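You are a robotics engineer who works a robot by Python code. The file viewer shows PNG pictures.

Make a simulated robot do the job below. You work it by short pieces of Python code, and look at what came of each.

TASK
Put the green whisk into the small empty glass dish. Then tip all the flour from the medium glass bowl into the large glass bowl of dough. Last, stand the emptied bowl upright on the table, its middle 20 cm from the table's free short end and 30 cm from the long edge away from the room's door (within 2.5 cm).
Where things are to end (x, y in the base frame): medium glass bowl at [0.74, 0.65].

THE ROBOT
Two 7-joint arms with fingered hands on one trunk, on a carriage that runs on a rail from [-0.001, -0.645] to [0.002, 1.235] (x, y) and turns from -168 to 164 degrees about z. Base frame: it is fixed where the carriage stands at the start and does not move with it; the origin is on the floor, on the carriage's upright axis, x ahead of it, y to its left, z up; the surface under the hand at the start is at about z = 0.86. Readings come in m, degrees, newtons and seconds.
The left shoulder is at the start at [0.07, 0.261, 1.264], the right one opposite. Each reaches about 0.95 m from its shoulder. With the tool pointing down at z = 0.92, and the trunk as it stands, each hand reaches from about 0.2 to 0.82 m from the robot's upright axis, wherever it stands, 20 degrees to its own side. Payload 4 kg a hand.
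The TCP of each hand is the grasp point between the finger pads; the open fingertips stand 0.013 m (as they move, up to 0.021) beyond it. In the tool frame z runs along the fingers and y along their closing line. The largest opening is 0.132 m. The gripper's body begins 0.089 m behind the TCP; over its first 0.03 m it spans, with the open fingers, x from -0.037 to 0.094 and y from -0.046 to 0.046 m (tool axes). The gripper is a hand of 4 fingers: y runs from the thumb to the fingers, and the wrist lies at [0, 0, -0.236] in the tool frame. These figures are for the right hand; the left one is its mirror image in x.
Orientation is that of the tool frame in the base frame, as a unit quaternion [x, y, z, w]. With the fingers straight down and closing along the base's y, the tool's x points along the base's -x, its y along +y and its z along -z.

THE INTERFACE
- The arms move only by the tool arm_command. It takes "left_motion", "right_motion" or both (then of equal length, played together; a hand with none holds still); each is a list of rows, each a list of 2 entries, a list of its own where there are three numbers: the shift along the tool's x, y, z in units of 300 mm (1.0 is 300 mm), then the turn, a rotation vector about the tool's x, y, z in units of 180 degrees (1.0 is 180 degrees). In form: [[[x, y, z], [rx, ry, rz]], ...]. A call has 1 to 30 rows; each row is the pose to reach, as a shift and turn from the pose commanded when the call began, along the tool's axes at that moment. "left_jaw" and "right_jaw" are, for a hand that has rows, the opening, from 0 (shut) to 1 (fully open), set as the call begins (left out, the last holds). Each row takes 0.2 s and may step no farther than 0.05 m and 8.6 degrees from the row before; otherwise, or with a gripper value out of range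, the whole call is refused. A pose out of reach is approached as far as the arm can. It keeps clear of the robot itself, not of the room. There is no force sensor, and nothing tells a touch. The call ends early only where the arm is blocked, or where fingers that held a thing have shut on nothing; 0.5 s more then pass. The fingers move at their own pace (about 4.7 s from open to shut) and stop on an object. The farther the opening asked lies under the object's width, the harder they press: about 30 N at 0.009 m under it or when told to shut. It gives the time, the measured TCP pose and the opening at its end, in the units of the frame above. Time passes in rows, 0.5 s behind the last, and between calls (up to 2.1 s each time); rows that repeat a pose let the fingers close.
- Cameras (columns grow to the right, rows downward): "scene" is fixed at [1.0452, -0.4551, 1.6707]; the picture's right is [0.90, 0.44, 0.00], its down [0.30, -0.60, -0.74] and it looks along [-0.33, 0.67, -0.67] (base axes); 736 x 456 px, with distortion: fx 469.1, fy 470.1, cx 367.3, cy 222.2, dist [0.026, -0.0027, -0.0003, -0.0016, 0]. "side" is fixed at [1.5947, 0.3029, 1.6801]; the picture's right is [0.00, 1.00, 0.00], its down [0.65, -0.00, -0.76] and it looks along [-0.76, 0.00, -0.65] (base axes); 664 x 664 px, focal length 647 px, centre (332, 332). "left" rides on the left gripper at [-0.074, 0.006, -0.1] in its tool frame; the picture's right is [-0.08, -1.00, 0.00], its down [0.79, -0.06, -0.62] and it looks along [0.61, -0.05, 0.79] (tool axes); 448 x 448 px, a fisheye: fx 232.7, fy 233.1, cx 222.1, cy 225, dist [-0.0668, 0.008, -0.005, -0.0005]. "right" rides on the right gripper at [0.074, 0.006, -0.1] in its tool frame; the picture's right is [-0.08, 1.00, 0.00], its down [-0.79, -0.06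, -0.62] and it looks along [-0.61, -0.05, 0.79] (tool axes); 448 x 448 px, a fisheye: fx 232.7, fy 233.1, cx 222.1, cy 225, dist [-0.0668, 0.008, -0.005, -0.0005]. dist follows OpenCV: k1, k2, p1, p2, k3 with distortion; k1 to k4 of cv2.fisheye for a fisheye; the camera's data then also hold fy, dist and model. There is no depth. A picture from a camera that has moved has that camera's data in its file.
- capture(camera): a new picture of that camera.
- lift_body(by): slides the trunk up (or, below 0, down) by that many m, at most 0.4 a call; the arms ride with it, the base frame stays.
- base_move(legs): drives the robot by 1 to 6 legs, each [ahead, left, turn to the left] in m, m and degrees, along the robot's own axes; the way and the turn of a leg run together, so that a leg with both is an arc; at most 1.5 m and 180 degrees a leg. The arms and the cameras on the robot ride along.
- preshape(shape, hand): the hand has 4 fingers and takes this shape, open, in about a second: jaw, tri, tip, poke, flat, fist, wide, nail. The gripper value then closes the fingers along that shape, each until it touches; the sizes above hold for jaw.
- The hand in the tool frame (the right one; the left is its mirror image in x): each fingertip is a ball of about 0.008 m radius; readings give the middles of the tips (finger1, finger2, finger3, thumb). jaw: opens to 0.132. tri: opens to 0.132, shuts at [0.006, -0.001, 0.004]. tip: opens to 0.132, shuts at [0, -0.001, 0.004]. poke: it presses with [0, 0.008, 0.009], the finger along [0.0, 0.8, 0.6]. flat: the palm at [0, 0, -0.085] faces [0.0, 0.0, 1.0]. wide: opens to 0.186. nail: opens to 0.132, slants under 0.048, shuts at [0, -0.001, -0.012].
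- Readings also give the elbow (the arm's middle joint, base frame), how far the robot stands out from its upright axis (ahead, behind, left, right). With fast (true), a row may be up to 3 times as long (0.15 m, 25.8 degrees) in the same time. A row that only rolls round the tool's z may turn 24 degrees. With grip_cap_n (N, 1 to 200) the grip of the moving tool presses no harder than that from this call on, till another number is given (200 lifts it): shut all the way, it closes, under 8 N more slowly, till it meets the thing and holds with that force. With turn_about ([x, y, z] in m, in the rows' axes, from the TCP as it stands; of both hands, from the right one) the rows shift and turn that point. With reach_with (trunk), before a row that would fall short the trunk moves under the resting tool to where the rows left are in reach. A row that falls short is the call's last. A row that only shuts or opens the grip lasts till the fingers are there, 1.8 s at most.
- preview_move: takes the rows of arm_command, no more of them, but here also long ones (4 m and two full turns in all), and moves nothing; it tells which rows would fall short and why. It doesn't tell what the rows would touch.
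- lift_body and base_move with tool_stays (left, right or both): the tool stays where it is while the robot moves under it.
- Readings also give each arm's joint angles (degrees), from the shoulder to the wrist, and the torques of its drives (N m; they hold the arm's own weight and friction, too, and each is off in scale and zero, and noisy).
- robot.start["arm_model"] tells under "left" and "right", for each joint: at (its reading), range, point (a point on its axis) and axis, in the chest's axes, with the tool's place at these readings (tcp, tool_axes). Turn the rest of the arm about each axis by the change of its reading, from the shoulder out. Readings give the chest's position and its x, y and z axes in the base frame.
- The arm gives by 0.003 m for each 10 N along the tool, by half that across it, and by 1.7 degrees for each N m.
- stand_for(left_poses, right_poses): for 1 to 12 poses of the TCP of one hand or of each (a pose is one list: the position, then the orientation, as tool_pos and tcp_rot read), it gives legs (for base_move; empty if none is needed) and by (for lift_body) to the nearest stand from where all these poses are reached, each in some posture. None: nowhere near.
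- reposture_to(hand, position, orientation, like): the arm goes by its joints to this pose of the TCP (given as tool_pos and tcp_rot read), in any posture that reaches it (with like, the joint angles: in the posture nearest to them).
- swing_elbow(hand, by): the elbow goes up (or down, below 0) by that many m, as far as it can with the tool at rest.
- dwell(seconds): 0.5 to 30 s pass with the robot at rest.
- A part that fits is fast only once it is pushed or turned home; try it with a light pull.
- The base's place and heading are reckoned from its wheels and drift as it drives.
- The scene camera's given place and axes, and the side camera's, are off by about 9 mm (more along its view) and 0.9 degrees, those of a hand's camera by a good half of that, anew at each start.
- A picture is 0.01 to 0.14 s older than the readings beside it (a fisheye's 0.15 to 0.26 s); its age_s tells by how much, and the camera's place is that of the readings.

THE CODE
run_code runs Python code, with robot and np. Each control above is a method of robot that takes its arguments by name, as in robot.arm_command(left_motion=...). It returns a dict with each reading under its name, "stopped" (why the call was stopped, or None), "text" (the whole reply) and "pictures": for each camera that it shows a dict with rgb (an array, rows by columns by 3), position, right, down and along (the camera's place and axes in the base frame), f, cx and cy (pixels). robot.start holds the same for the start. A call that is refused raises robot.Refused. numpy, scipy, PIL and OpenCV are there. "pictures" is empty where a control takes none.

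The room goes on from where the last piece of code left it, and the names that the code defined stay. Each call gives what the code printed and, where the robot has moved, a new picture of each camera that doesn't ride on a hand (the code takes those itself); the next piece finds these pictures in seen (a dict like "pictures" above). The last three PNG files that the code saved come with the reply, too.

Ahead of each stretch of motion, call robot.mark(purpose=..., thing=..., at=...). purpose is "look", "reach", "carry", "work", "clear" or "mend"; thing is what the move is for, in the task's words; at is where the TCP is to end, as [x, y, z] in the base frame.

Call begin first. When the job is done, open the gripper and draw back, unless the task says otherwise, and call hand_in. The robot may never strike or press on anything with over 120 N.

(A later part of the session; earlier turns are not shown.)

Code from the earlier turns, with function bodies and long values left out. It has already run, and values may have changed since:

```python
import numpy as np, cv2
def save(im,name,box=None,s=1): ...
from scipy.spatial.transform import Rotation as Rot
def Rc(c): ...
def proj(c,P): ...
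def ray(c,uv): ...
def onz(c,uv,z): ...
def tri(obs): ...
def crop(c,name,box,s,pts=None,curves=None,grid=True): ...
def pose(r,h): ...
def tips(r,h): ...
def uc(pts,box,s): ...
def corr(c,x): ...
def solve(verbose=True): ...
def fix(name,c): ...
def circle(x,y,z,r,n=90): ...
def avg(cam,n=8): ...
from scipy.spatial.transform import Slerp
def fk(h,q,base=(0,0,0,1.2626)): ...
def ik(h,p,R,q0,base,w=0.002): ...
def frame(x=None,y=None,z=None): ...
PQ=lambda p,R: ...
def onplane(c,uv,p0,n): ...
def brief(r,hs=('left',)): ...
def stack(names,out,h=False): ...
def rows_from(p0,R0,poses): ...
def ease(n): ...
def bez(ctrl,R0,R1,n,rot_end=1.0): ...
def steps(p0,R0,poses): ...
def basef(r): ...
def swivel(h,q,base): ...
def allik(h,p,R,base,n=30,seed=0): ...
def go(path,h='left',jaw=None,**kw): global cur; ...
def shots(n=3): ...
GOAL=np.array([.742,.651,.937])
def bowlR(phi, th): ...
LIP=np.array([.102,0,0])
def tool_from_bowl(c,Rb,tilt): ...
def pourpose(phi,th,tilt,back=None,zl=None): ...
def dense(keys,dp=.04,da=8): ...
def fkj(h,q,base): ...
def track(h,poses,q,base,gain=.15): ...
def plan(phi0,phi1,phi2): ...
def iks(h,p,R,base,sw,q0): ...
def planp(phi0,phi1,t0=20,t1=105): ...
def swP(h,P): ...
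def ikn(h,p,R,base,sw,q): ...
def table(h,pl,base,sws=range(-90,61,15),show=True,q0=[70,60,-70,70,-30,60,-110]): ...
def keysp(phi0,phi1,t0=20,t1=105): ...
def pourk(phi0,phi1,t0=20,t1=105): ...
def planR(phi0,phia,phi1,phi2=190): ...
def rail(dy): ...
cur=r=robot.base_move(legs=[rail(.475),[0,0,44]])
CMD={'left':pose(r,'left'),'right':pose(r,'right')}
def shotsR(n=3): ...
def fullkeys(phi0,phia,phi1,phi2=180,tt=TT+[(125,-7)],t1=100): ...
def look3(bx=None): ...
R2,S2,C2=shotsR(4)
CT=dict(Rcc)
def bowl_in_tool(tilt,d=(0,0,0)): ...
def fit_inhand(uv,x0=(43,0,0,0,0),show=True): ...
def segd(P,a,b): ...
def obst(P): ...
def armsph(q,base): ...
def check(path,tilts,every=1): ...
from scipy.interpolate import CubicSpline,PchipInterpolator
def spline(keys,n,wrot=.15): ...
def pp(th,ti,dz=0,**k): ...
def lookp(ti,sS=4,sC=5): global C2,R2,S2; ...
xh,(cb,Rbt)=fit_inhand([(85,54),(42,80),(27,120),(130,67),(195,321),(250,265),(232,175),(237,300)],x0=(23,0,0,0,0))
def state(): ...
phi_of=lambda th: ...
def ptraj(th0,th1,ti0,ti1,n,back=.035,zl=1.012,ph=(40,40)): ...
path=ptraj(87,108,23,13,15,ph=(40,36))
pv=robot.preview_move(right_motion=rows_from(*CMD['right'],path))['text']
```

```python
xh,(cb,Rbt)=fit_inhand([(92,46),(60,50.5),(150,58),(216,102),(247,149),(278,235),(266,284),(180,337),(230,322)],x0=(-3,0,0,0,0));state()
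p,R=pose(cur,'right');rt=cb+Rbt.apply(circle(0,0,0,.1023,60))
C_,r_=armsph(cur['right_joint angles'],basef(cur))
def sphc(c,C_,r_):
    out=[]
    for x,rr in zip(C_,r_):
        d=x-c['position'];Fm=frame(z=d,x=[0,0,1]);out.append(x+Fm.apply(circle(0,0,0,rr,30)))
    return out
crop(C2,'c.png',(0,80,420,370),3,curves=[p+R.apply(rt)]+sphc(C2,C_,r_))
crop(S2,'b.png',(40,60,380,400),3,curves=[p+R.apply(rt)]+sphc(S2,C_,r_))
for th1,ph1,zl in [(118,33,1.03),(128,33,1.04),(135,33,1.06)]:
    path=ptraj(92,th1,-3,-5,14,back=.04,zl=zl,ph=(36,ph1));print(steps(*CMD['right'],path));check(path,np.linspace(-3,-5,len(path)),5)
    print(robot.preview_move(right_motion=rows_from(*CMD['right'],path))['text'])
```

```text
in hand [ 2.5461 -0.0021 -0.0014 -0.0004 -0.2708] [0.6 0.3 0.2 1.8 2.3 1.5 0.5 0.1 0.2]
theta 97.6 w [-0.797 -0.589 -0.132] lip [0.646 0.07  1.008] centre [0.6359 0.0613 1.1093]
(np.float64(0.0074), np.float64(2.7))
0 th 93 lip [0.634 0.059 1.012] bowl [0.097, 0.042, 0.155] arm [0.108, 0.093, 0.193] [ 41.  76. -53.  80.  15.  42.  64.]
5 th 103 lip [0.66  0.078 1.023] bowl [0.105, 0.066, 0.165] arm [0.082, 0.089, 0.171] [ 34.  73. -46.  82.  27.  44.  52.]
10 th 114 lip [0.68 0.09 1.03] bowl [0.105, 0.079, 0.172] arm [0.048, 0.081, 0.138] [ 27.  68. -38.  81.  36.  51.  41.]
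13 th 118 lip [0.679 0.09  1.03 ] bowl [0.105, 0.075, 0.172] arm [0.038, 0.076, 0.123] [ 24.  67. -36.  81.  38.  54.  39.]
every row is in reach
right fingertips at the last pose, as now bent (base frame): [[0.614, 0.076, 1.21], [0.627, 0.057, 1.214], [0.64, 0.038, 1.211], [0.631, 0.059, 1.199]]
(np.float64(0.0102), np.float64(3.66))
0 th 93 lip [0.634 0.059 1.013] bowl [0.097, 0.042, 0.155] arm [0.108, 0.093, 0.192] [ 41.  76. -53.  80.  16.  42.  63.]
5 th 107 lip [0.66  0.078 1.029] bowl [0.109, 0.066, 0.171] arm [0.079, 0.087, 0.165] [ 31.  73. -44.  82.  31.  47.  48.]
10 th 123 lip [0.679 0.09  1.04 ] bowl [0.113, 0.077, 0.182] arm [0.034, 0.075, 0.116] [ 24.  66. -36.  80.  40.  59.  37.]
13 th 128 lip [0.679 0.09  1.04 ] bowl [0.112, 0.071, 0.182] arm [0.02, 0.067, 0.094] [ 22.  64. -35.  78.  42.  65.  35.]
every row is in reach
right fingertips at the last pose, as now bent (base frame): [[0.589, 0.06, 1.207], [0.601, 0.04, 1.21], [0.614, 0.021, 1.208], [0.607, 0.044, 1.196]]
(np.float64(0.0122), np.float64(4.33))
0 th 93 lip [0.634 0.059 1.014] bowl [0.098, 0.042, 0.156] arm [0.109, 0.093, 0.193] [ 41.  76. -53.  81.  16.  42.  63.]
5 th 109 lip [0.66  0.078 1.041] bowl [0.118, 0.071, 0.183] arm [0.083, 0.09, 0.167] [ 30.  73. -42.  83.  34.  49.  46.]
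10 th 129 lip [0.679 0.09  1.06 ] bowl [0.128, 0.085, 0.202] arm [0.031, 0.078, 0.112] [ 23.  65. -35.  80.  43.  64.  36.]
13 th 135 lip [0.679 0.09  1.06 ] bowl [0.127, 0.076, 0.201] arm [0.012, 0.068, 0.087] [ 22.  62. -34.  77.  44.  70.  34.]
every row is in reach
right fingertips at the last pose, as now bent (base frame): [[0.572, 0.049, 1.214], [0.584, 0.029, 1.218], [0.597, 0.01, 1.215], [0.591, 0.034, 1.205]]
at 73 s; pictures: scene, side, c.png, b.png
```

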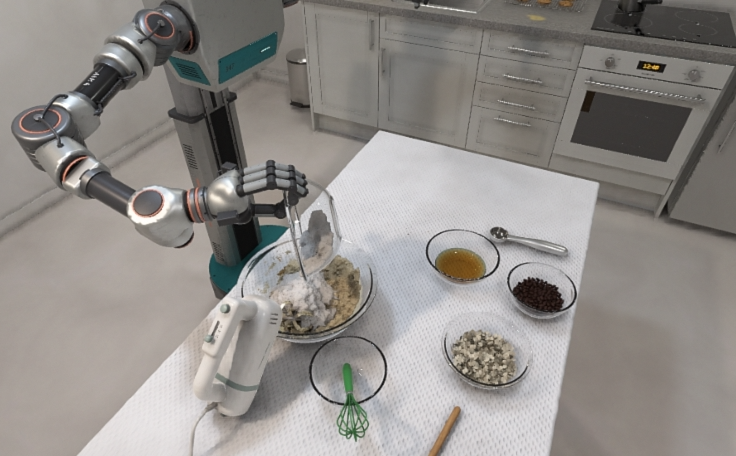

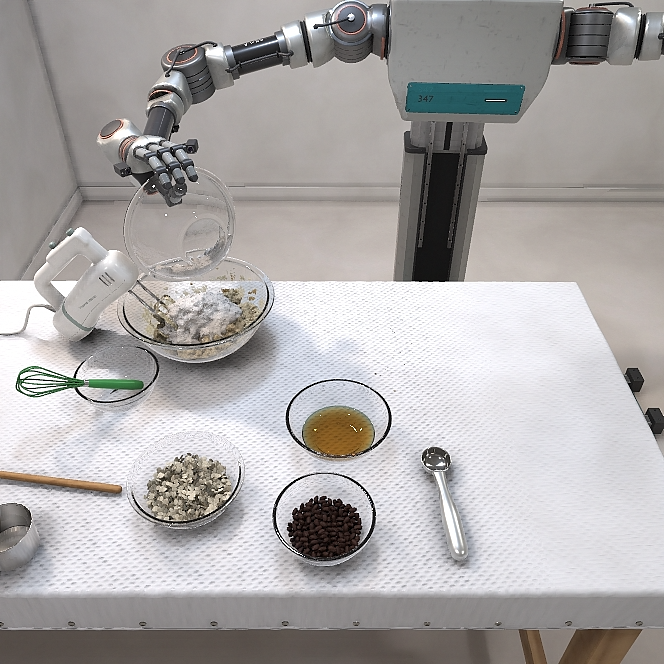

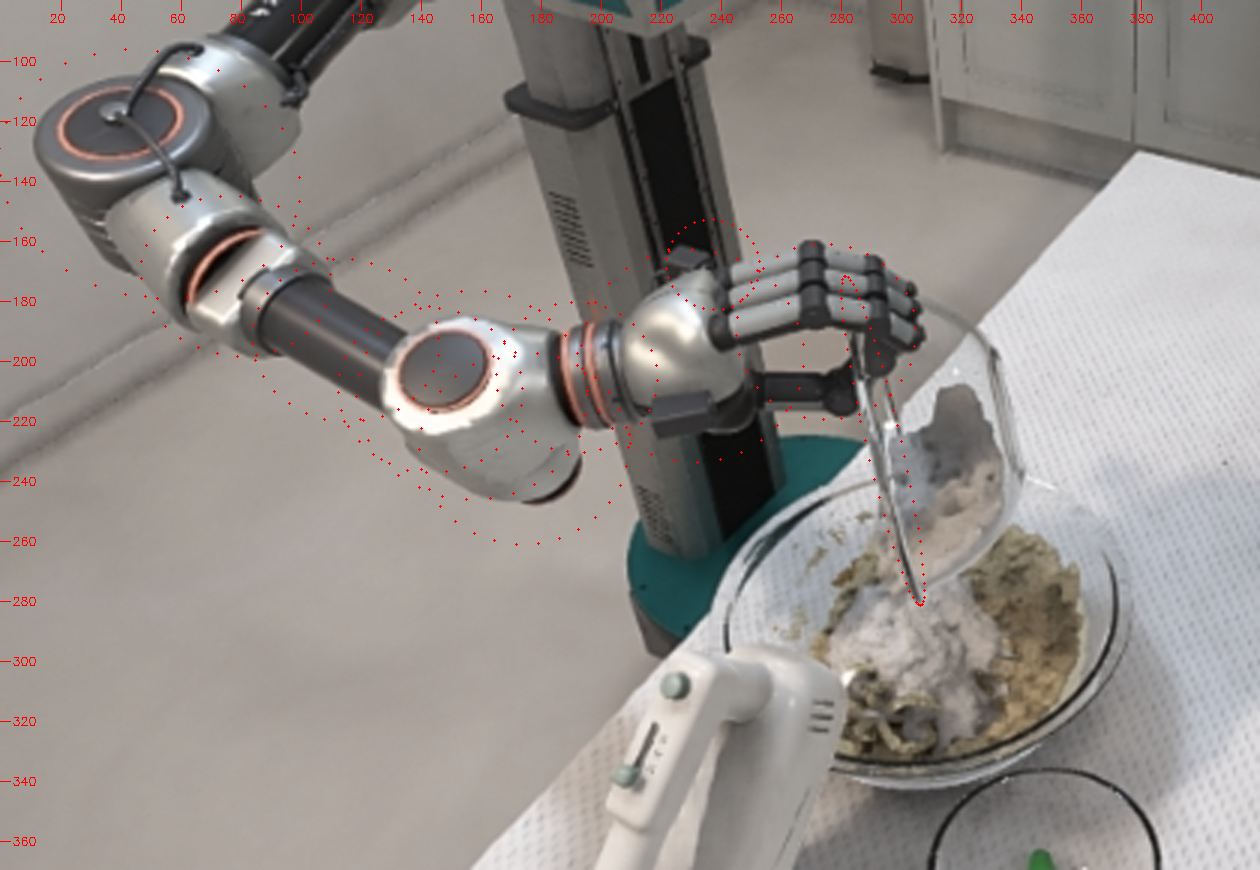

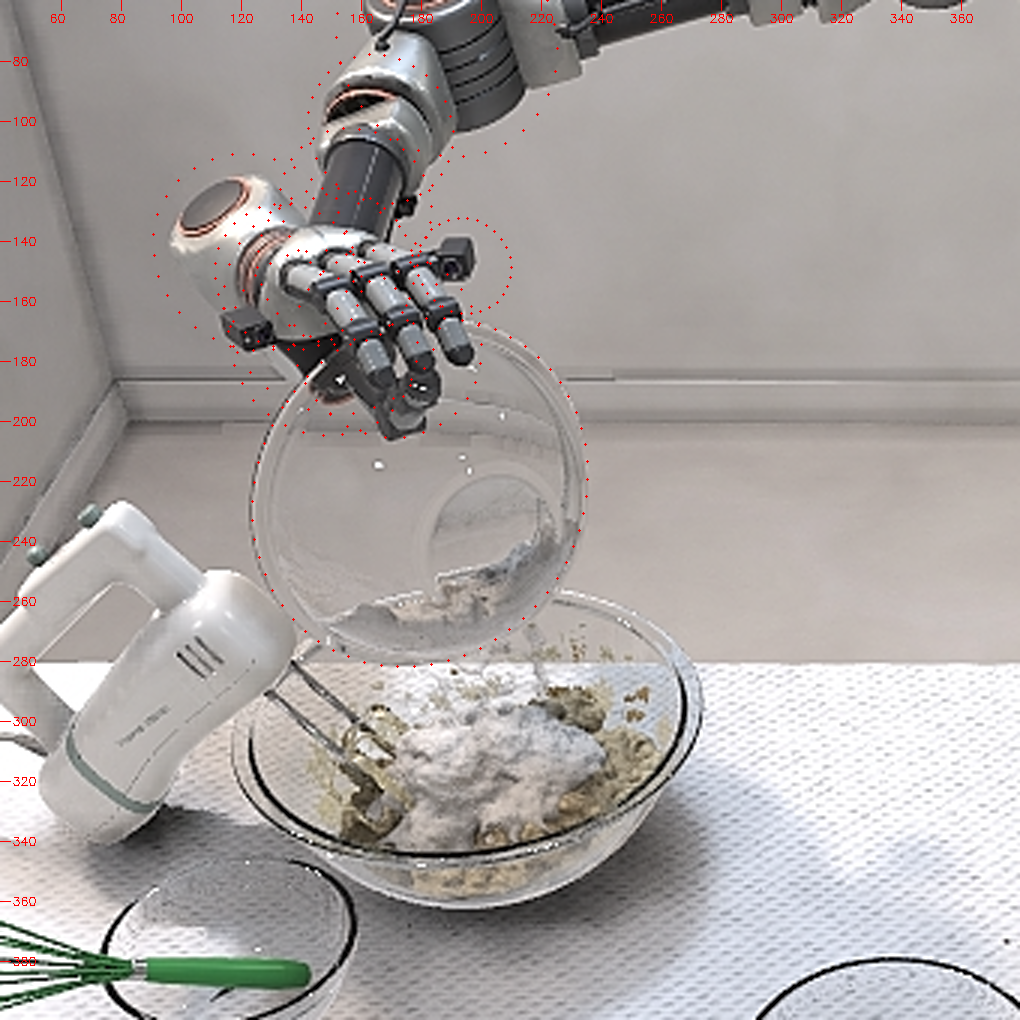

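```python
path=ptraj(97.6,122,2.5,-1,15,back=.04,zl=1.028,ph=(36,34));check(path,np.linspace(2.5,-1,len(path)),7)
pv=robot.preview_move(right_motion=rows_from(*CMD['right'],path))['text'];print(pv)
if 'short' not in pv:
    robot.mark(purpose='work',thing='flour from the medium glass bowl into the large glass bowl',at=list(map(float,path[-1][0])))
    r=go(path,h='right');lookp(0)
```

```text
0 th 98 lip [0.648 0.069 1.011] bowl [0.097, 0.053, 0.153] arm [0.109, 0.093, 0.193] [ 41.  76. -53.  80.  15.  42.  64.]
7 th 111 lip [0.673 0.087 1.025] bowl [0.103, 0.075, 0.167] arm [0.074, 0.084, 0.159] [ 31.  72. -44.  82.  31.  47.  48.]
14 th 122 lip [0.679 0.09  1.028] bowl [0.103, 0.071, 0.17] arm [0.041, 0.073, 0.116] [ 24.  68. -38.  80.  39.  58.  39.]
every row is in reach
right fingertips at the last pose, as now bent (base frame): [[0.604, 0.069, 1.203], [0.617, 0.05, 1.207], [0.63, 0.031, 1.205], [0.621, 0.052, 1.192]]
steps (np.float64(0.0063), np.float64(2.53)) err mm [-0.9 -0.4 -1.7] deg [-0.1  0.2  0. ]
t 78.1 stopped None base [0.0031, 0.6278, -3.4] chest [0.0023, 0.6252, 1.2647]
right [0.6151, 0.0475, 1.1976] [0.225, 0.423, 0.775, 0.412] w 0.0004 
 q [24.6, 68.3, -39.0, 80.0, 39.1, 57.6, 38.9] 
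 tq [16.3, 12.3, 10.27, 1.47, 0.39, 1.6, 0.24] 
 tips [[0.0226, 0.0028, 0.0047], [0.0003, 0.0073, 0.0062], [-0.0231, 0.0054, 0.0051], [0.0005, -0.0083, 0.0009]] elbow [0.1245, 0.019, 1.1336]
["right joints allow a turn about the tool's z of: [140.0, -260.0]"]
at 78 s; pictures: scene, side, a.png, b.png, c.png
```

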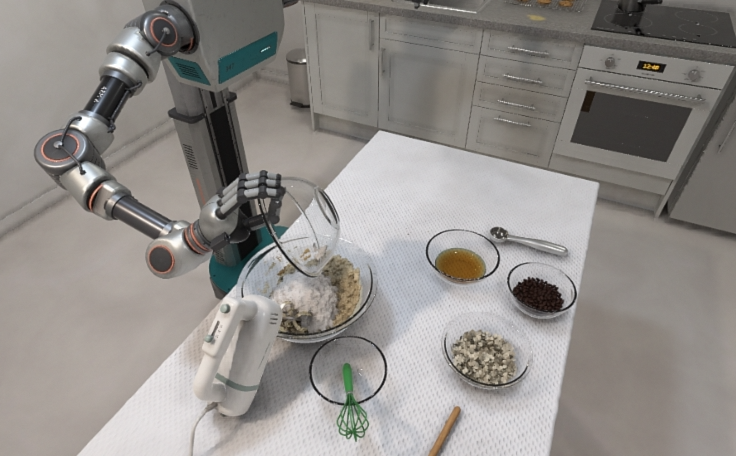

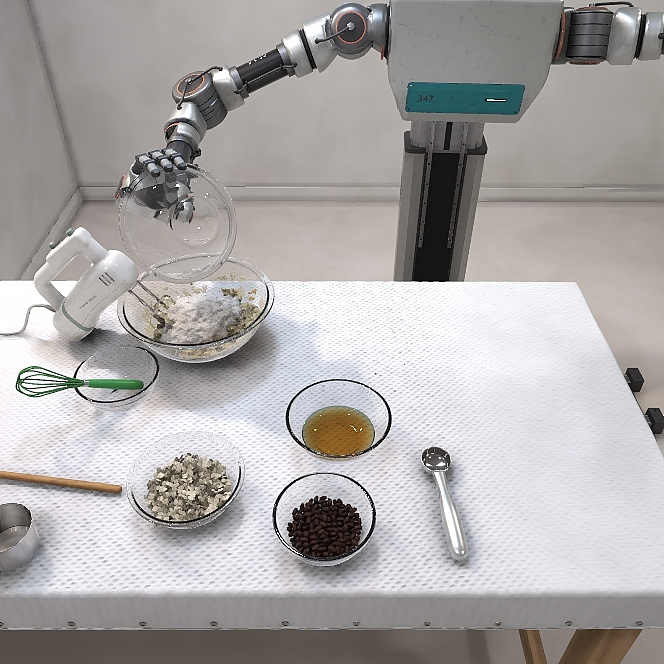

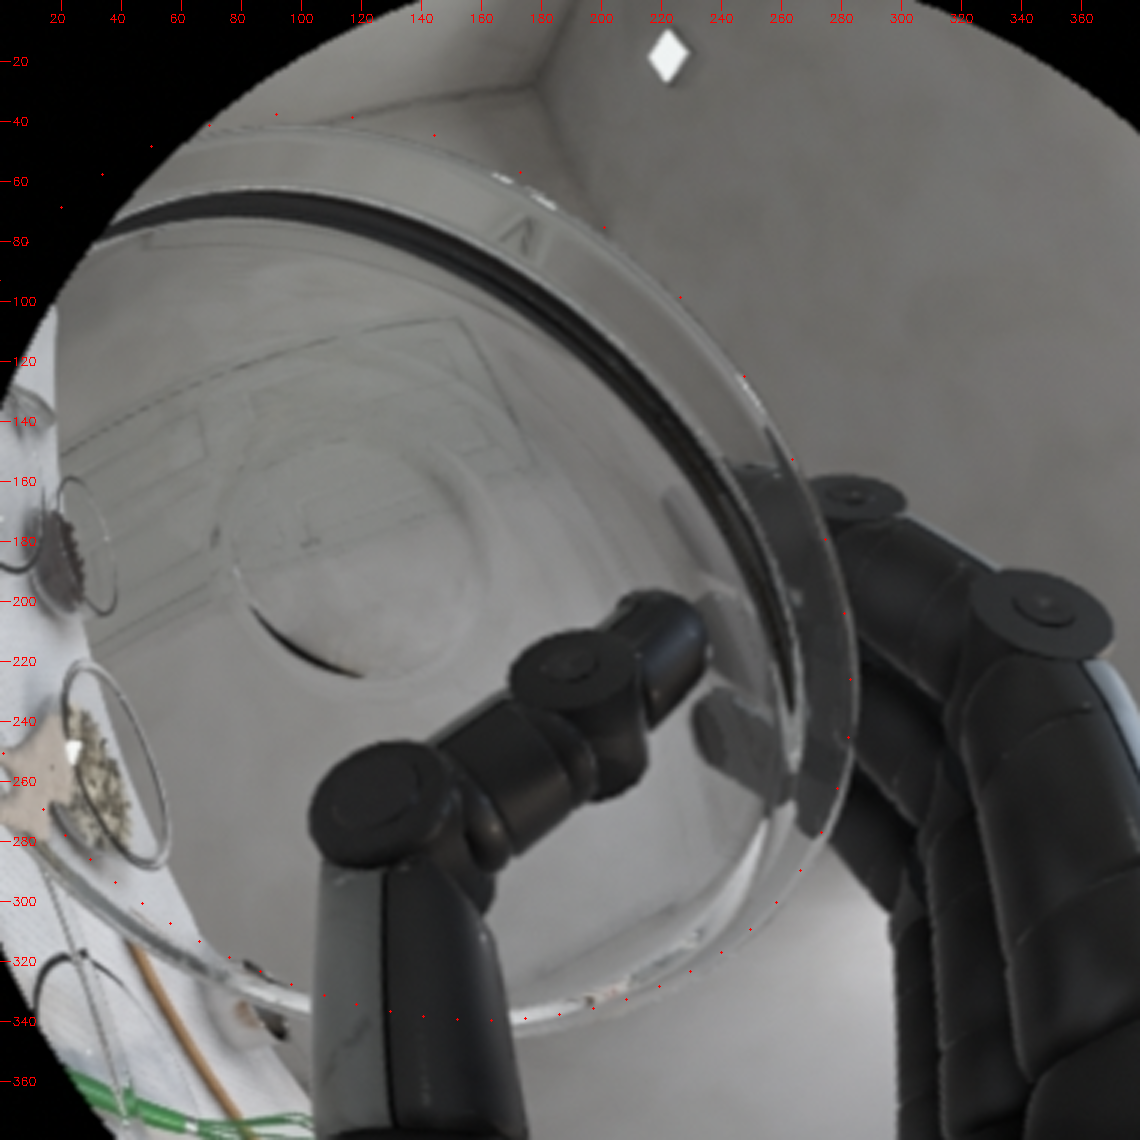

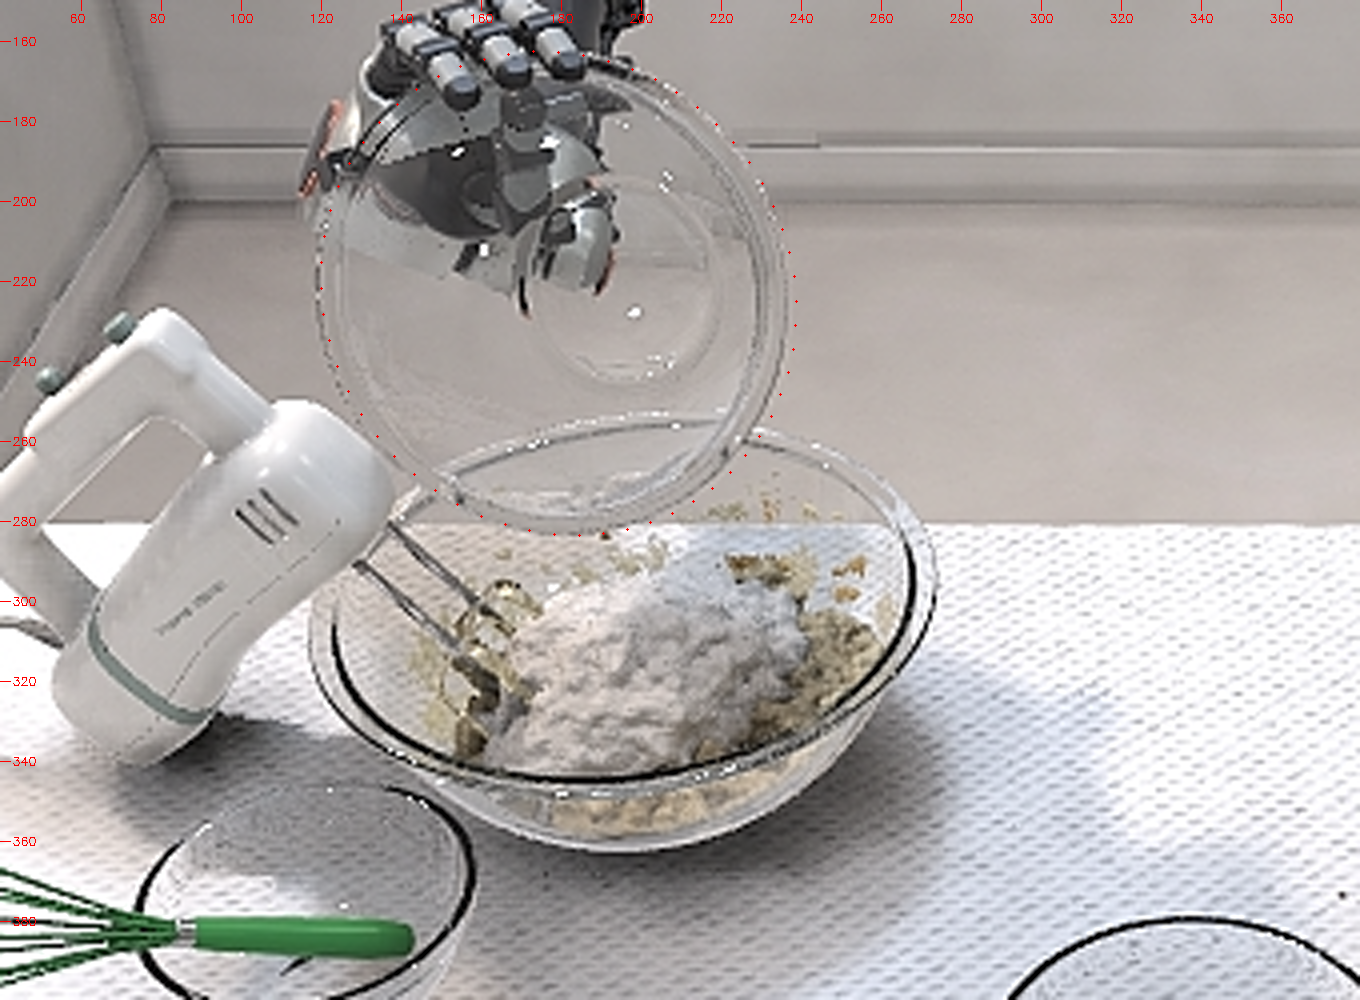

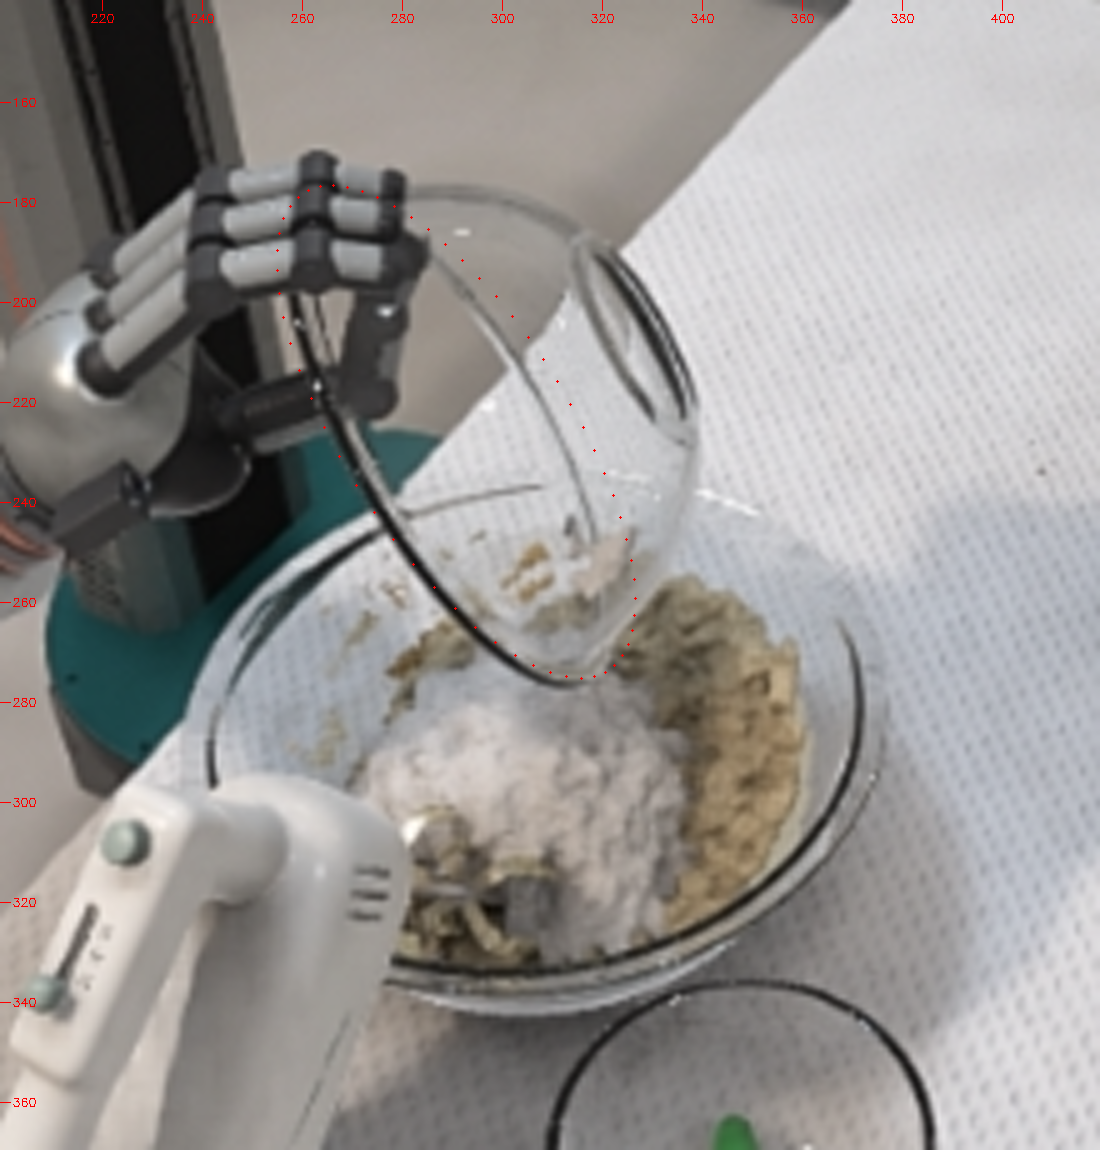

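```python
R2,S2,C2=shotsR(4)
crop(R2,'a.png',(0,160,160,360),5);crop(C2,'c.png',(255,200,365,300),10);crop(S2,'b.png',(120,220,260,320),8)
```

```text
at 81 s; pictures: a.png, c.png, b.png
```

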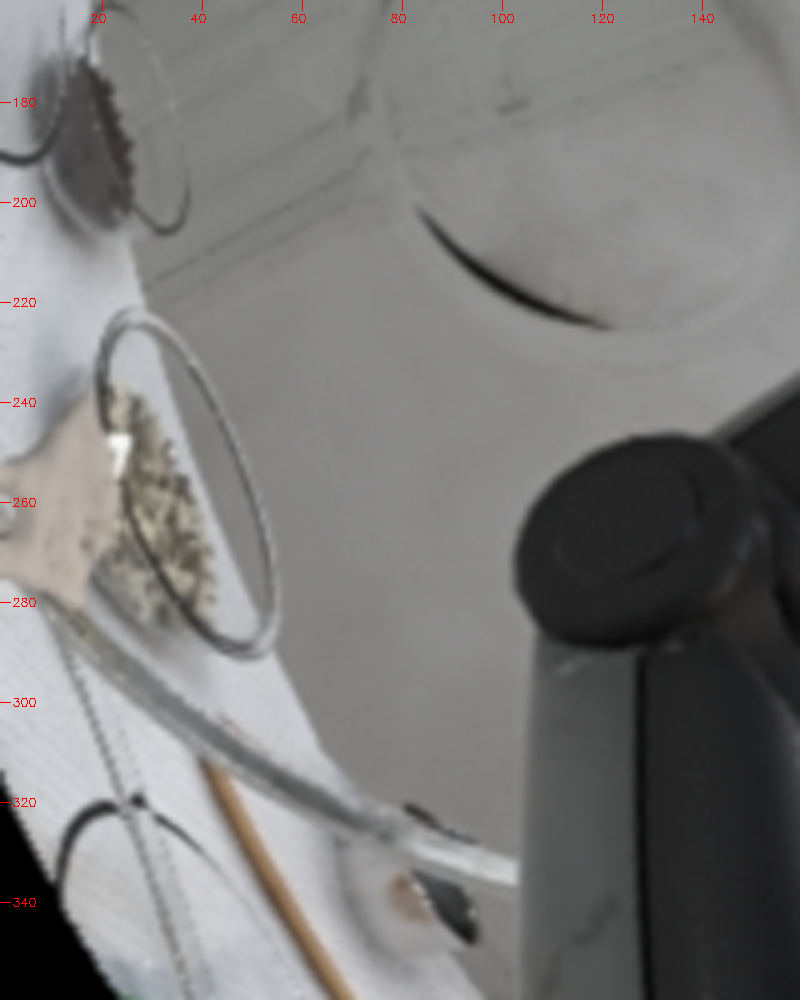

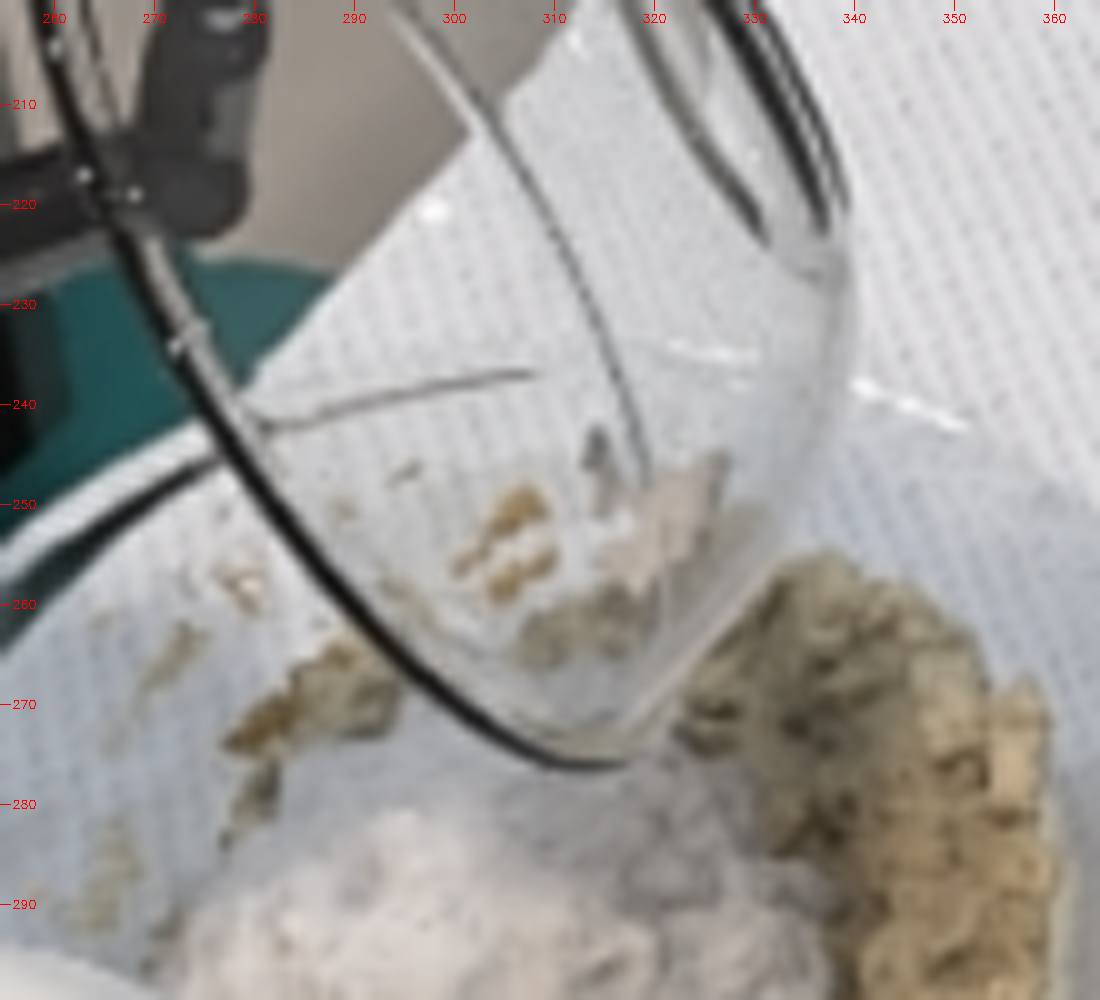

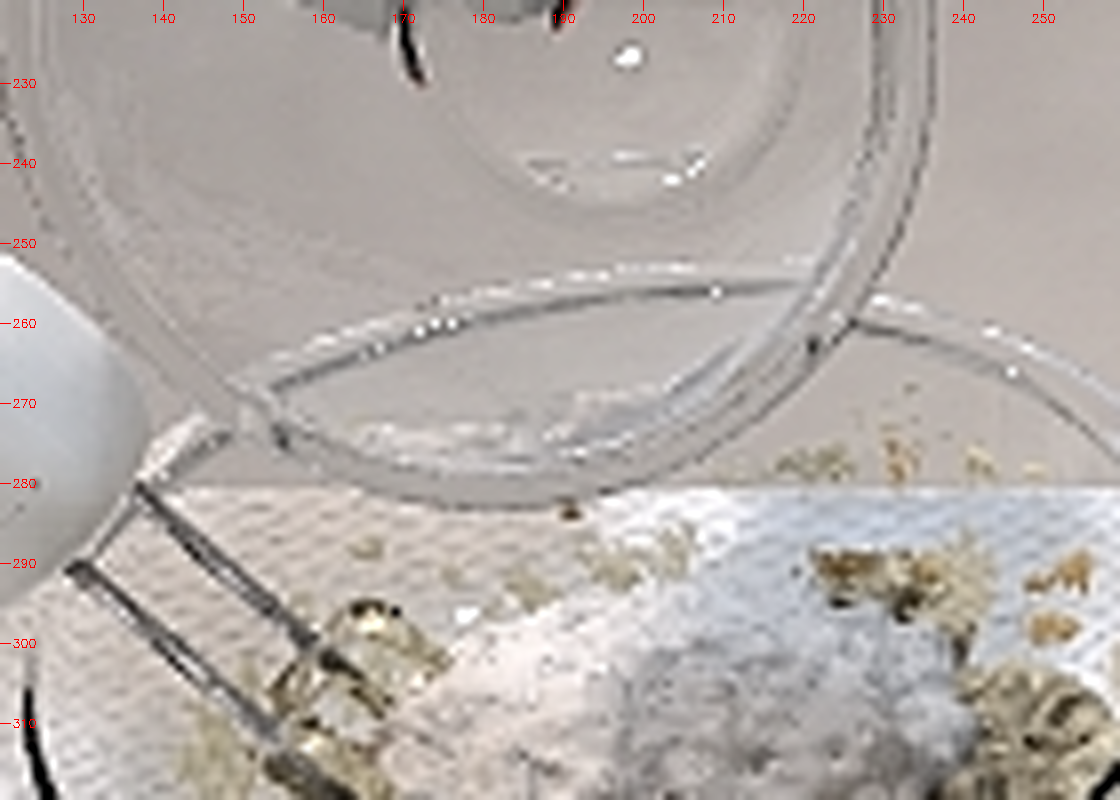

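```python
crop(R2,'a.png',(0,0,380,380),3)
path=ptraj(119,135,-4,-5,8,back=.022,zl=1.065,ph=(34,32));check(path,np.linspace(-4,-5,len(path)),2)
pv=robot.preview_move(right_motion=rows_from(*CMD['right'],path))['text'];print(pv)
o=track('right',path,cur['right_joint angles'],basef(cur),gain=.03)
mc=min(min((d-armsph(a[0],basef(cur))[1]).min() for d in obst(armsph(a[0],basef(cur))[0])) for a in o);print(mc)
if 'short' not in pv and mc>.018:
    robot.mark(purpose='work',thing='flour from the medium glass bowl into the large glass bowl',at=list(map(float,path[-1][0])))
    r=go(path,h='right');lookp(-5)
```

```text
0 th 120 lip [0.671 0.085 1.029] bowl [0.106, 0.065, 0.17] arm [0.043, 0.074, 0.116] [ 24.  68. -38.  80.  40.  59.  38.]
2 th 124 lip [0.668 0.083 1.045] bowl [0.119, 0.068, 0.186] arm [0.045, 0.08, 0.116] [ 22.  68. -36.  81.  43.  62.  36.]
4 th 130 lip [0.664 0.08  1.065] bowl [0.135, 0.075, 0.207] arm [0.047, 0.085, 0.115] [ 19.  68. -33.  82.  46.  65.  34.]
6 th 134 lip [0.665 0.08  1.065] bowl [0.134, 0.069, 0.207] arm [0.035, 0.082, 0.097] [ 18.  65. -32.  80.  47.  70.  33.]
7 th 135 lip [0.664 0.08  1.065] bowl [0.134, 0.067, 0.206] arm [0.032, 0.081, 0.093] [ 18.  65. -32.  80.  47.  71.  32.]
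every row is in reach
right fingertips at the last pose, as now bent (base frame): [[0.557, 0.041, 1.22], [0.568, 0.02, 1.222], [0.581, 0.001, 1.22], [0.575, 0.025, 1.209]]
0.03153784588612608
steps (np.float64(0.0116), np.float64(2.84)) err mm [-2.  -0.2 -1.8] deg [ 0.3  0.3 -0.1]
t 84.8 stopped None base [0.0031, 0.6278, -3.4] chest [0.0023, 0.6252, 1.2647]
right [0.5673, 0.0199, 1.2128] [0.169, 0.298, 0.822, 0.455] w 0.0005 
 q [17.5, 64.8, -31.2, 80.4, 46.9, 70.2, 32.4] 
 tq [15.04, 13.06, 9.17, 2.21, 0.05, 1.49, 0.19] 
 tips [[0.0228, 0.0042, 0.005], [0.0003, 0.0073, 0.0062], [-0.0231, 0.0054, 0.0051], [0.0005, -0.0083, 0.0009]] elbow [0.1159, 0.028, 1.1071]
["right joints allow a turn about the tool's z of: [140.0, -250.0]"]
at 85 s; pictures: scene, side, a.png, b.png, c.png
```

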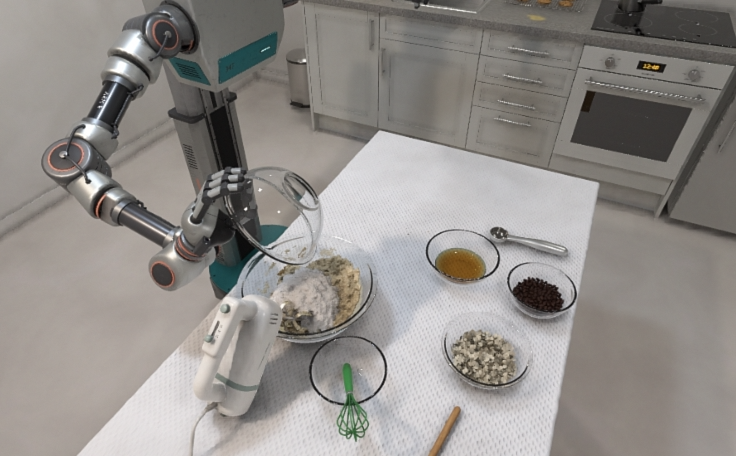

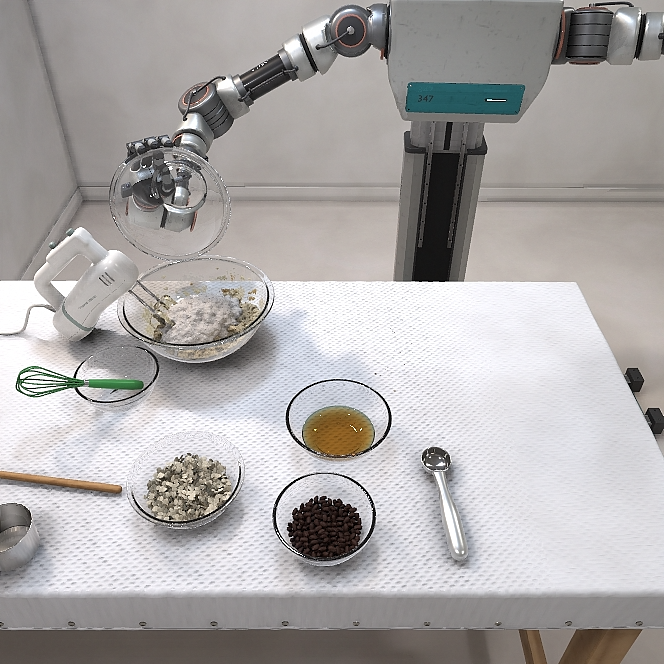

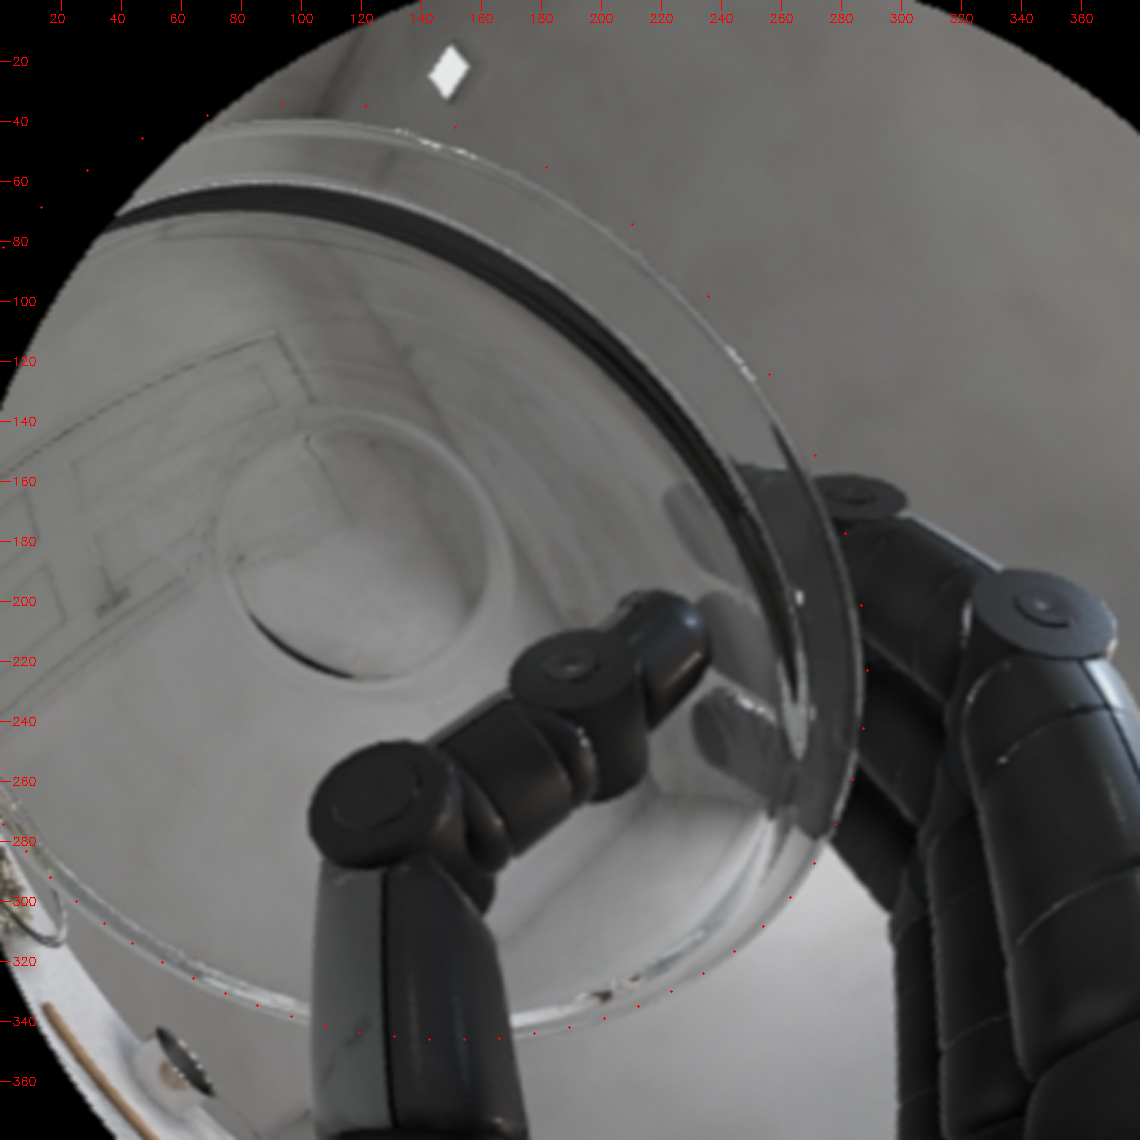

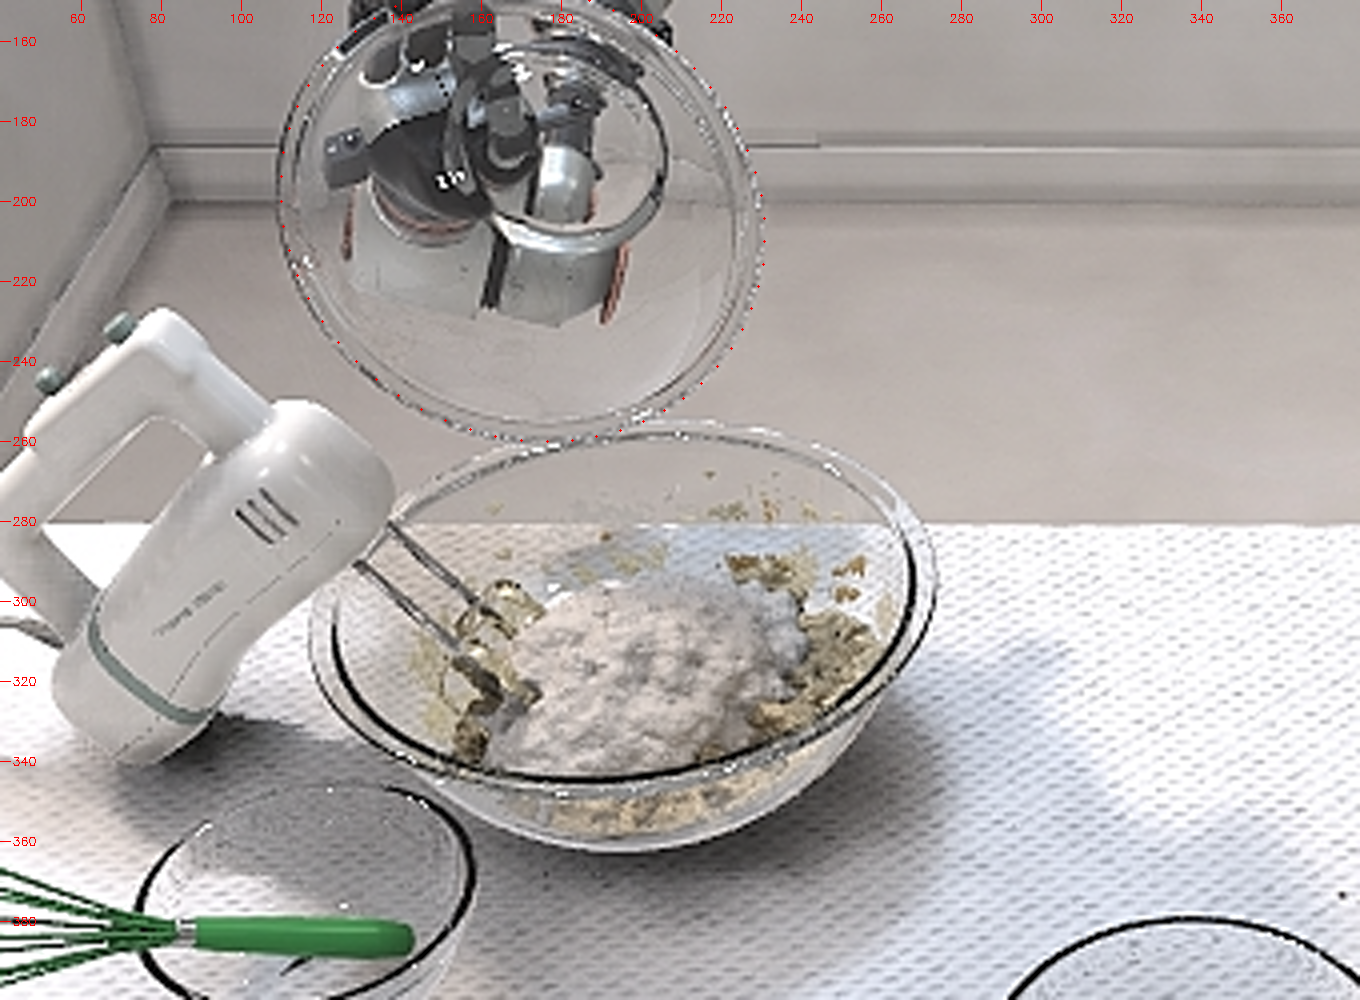

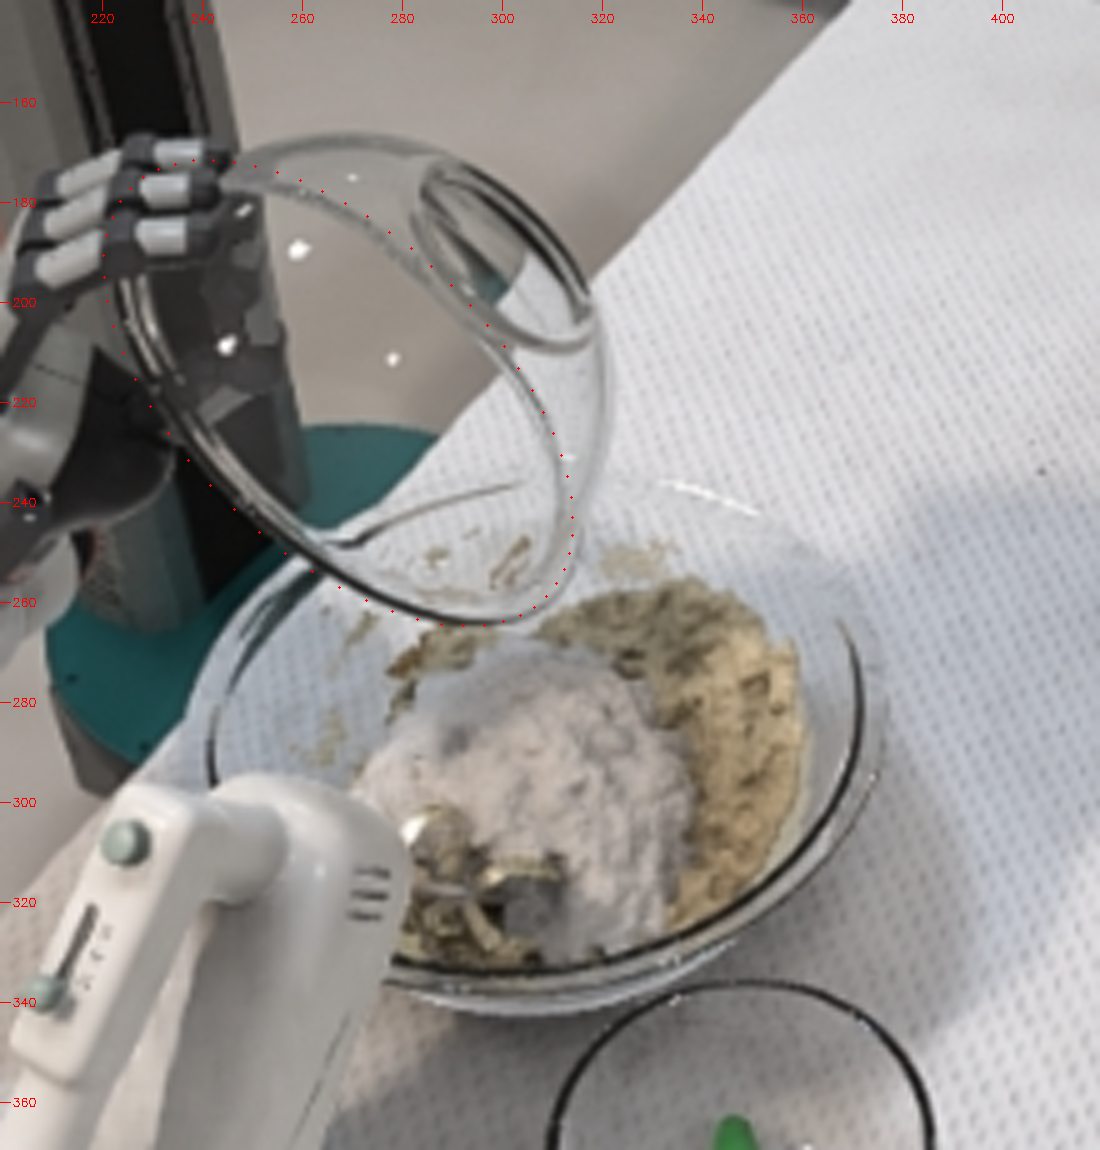

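```python
def Rtool(phi,tilt): return tool_from_bowl(np.zeros(3),bowlR(phi,0),tilt)[1]
def trap(n,k=4):
    v=np.minimum(1,np.minimum(np.arange(1,n+1),np.arange(n,0,-1))/(k+.5));return np.cumsum(v)/v.sum()
def spline2(keys,n,wrot=.4):
    P=np.array([k[0] for k in keys]);Rs_=Rot.concatenate([k[1] for k in keys])
    d=np.hypot(np.linalg.norm(np.diff(P,axis=0),axis=1),wrot*(Rs_[:-1].inv()*Rs_[1:]).magnitude());s=np.r_[0,np.cumsum(d)]/d.sum()
    cs=CubicSpline(s,P,bc_type='natural');rs=Slerp(s,Rs_);return [(cs(x),rs(x)) for x in np.clip(trap(n),0,s[-1])]
p0,R0=CMD['right']
keys=[(p0,R0),(np.array([.62,.07,1.232]),Rtool(38,-105)),(np.array([.655,.15,1.228]),Rtool(55,-60)),(np.array([.655,.30,1.18]),Rtool(88,-15)),(np.array([.65,.49,1.085]),Rtool(128,26))]
path=spline2(keys,30);print(steps(p0,R0,path));check(path,np.interp(range(30),[8,20],[-5,45]),3)
PH2=160;fin=tool_from_bowl(GOAL,bowlR(PH2,0),40)
pv=robot.preview_move(right_motion=rows_from(p0,R0,path[1::2]+[(fin[0]+[0,0,.05],fin[1]),fin]))['text'];print(pv)
if 'short' not in pv:
    robot.mark(purpose='carry',thing='medium glass bowl',at=list(map(float,fin[0])))
    r=go(path,h='right')
    R2,S2,C2=shotsR(3);p,R=pose(cur,'right');c,Rb=bowl_in_tool(40);rt=c+Rb.apply(circle(0,0,0,.1023,60))
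    crop(dict(CT,rgb=R2['rgb']),'a.png',(0,0,380,380),3,curves=[rt])
    crop(S2,'b.png',(300,170,500,340),6,curves=[p+R.apply(rt)])
    crop(C2,'c.png',(320,90,470,240),7,curves=[p+R.apply(rt)])
```

```text
(np.float64(0.0269), np.float64(7.71))
0 th 133 lip [0.663 0.08  1.063] bowl [0.132, 0.068, 0.204] arm [0.035, 0.082, 0.097] [ 18.  65. -32.  80.  46.  69.  33.]
3 th 118 lip [0.649 0.079 1.049] bowl [0.119, 0.067, 0.19] arm [0.073, 0.093, 0.14] [ 21.  73. -36.  84.  42.  58.  39.]
6 th 96 lip [0.62  0.07  1.046] bowl [0.112, 0.066, 0.189] arm [0.126, 0.117, 0.208] [ 37.  78. -48.  83.  18.  46.  63.]
9 th 78 lip [0.606 0.062 1.058] bowl [0.116, 0.075, 0.2] arm [0.192, 0.114, 0.291] [ 65.  73. -63.  70. -20.  56.  95.]
12 th 70 lip [0.608 0.08  1.061] bowl [0.116, 0.1, 0.203] arm [0.241, 0.152, 0.341] [ 84.  64. -73.  60. -45.  74. 111.]
15 th 64 lip [0.63  0.108 1.056] bowl [0.097, 0.126, 0.198] arm [0.226, 0.214, 0.336] [ 94.  55. -80.  56. -59.  86. 110.]
18 th 58 lip [0.646 0.153 1.044] bowl [0.075, 0.151, 0.184] arm [0.216, 0.3, 0.32] [101.  44. -88.  56. -68.  94. 108.]
21 th 51 lip [0.676 0.203 1.033] bowl [0.064, 0.179, 0.164] arm [0.218, 0.344, 0.294] [104.  35. -95.  62. -77.  94. 107.]
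24 th 35 lip [0.721 0.257 1.04 ] bowl [0.086, 0.223, 0.15] arm [0.239, 0.38, 0.258] [ 106.   25. -101.   69.  -86.   91.  107.]
27 th 22 lip [0.757 0.323 1.048] bowl [0.132, 0.276, 0.138] arm [0.272, 0.418, 0.223] [ 106.   14. -107.   71.  -93.   89.  107.]
29 th 19 lip [0.765 0.342 1.05 ] bowl [0.147, 0.292, 0.136] arm [0.283, 0.429, 0.214] [ 107.   11. -108.   71.  -95.   89.  107.]
every row is in reach
right fingertips at the last pose, as now bent (base frame): [[0.653, 0.66, 0.904], [0.66, 0.682, 0.902], [0.668, 0.704, 0.903], [0.668, 0.679, 0.915]]
steps (np.float64(0.0269), np.float64(7.71)) err mm [-0.7  2.1  0.8] deg [ 0.4 -0.1 -0.1]
t 93.6 stopped None base [0.0031, 0.6278, -3.4] chest [0.0024, 0.6256, 1.2642]
right [0.6493, 0.4921, 1.0858] [-0.316, 0.922, -0.21, 0.075] w 0.0 
 q [103.6, 12.3, -102.6, 71.6, -99.1, 92.3, 106.5] 
 tq [26.76, -0.05, 7.81, -7.55, 0.0, 0.48, 0.16] 
 tips [[0.0234, 0.0026, 0.0047], [0.0004, 0.006, 0.0053], [-0.023, 0.0038, 0.0045], [-0.0002, -0.0114, 0.0026]] elbow [0.4123, 0.2904, 1.3468]
["right joints allow a turn about the tool's z of: [60.0, -270.0]"]
at 94 s; pictures: scene, side, a.png, b.png, c.png
```

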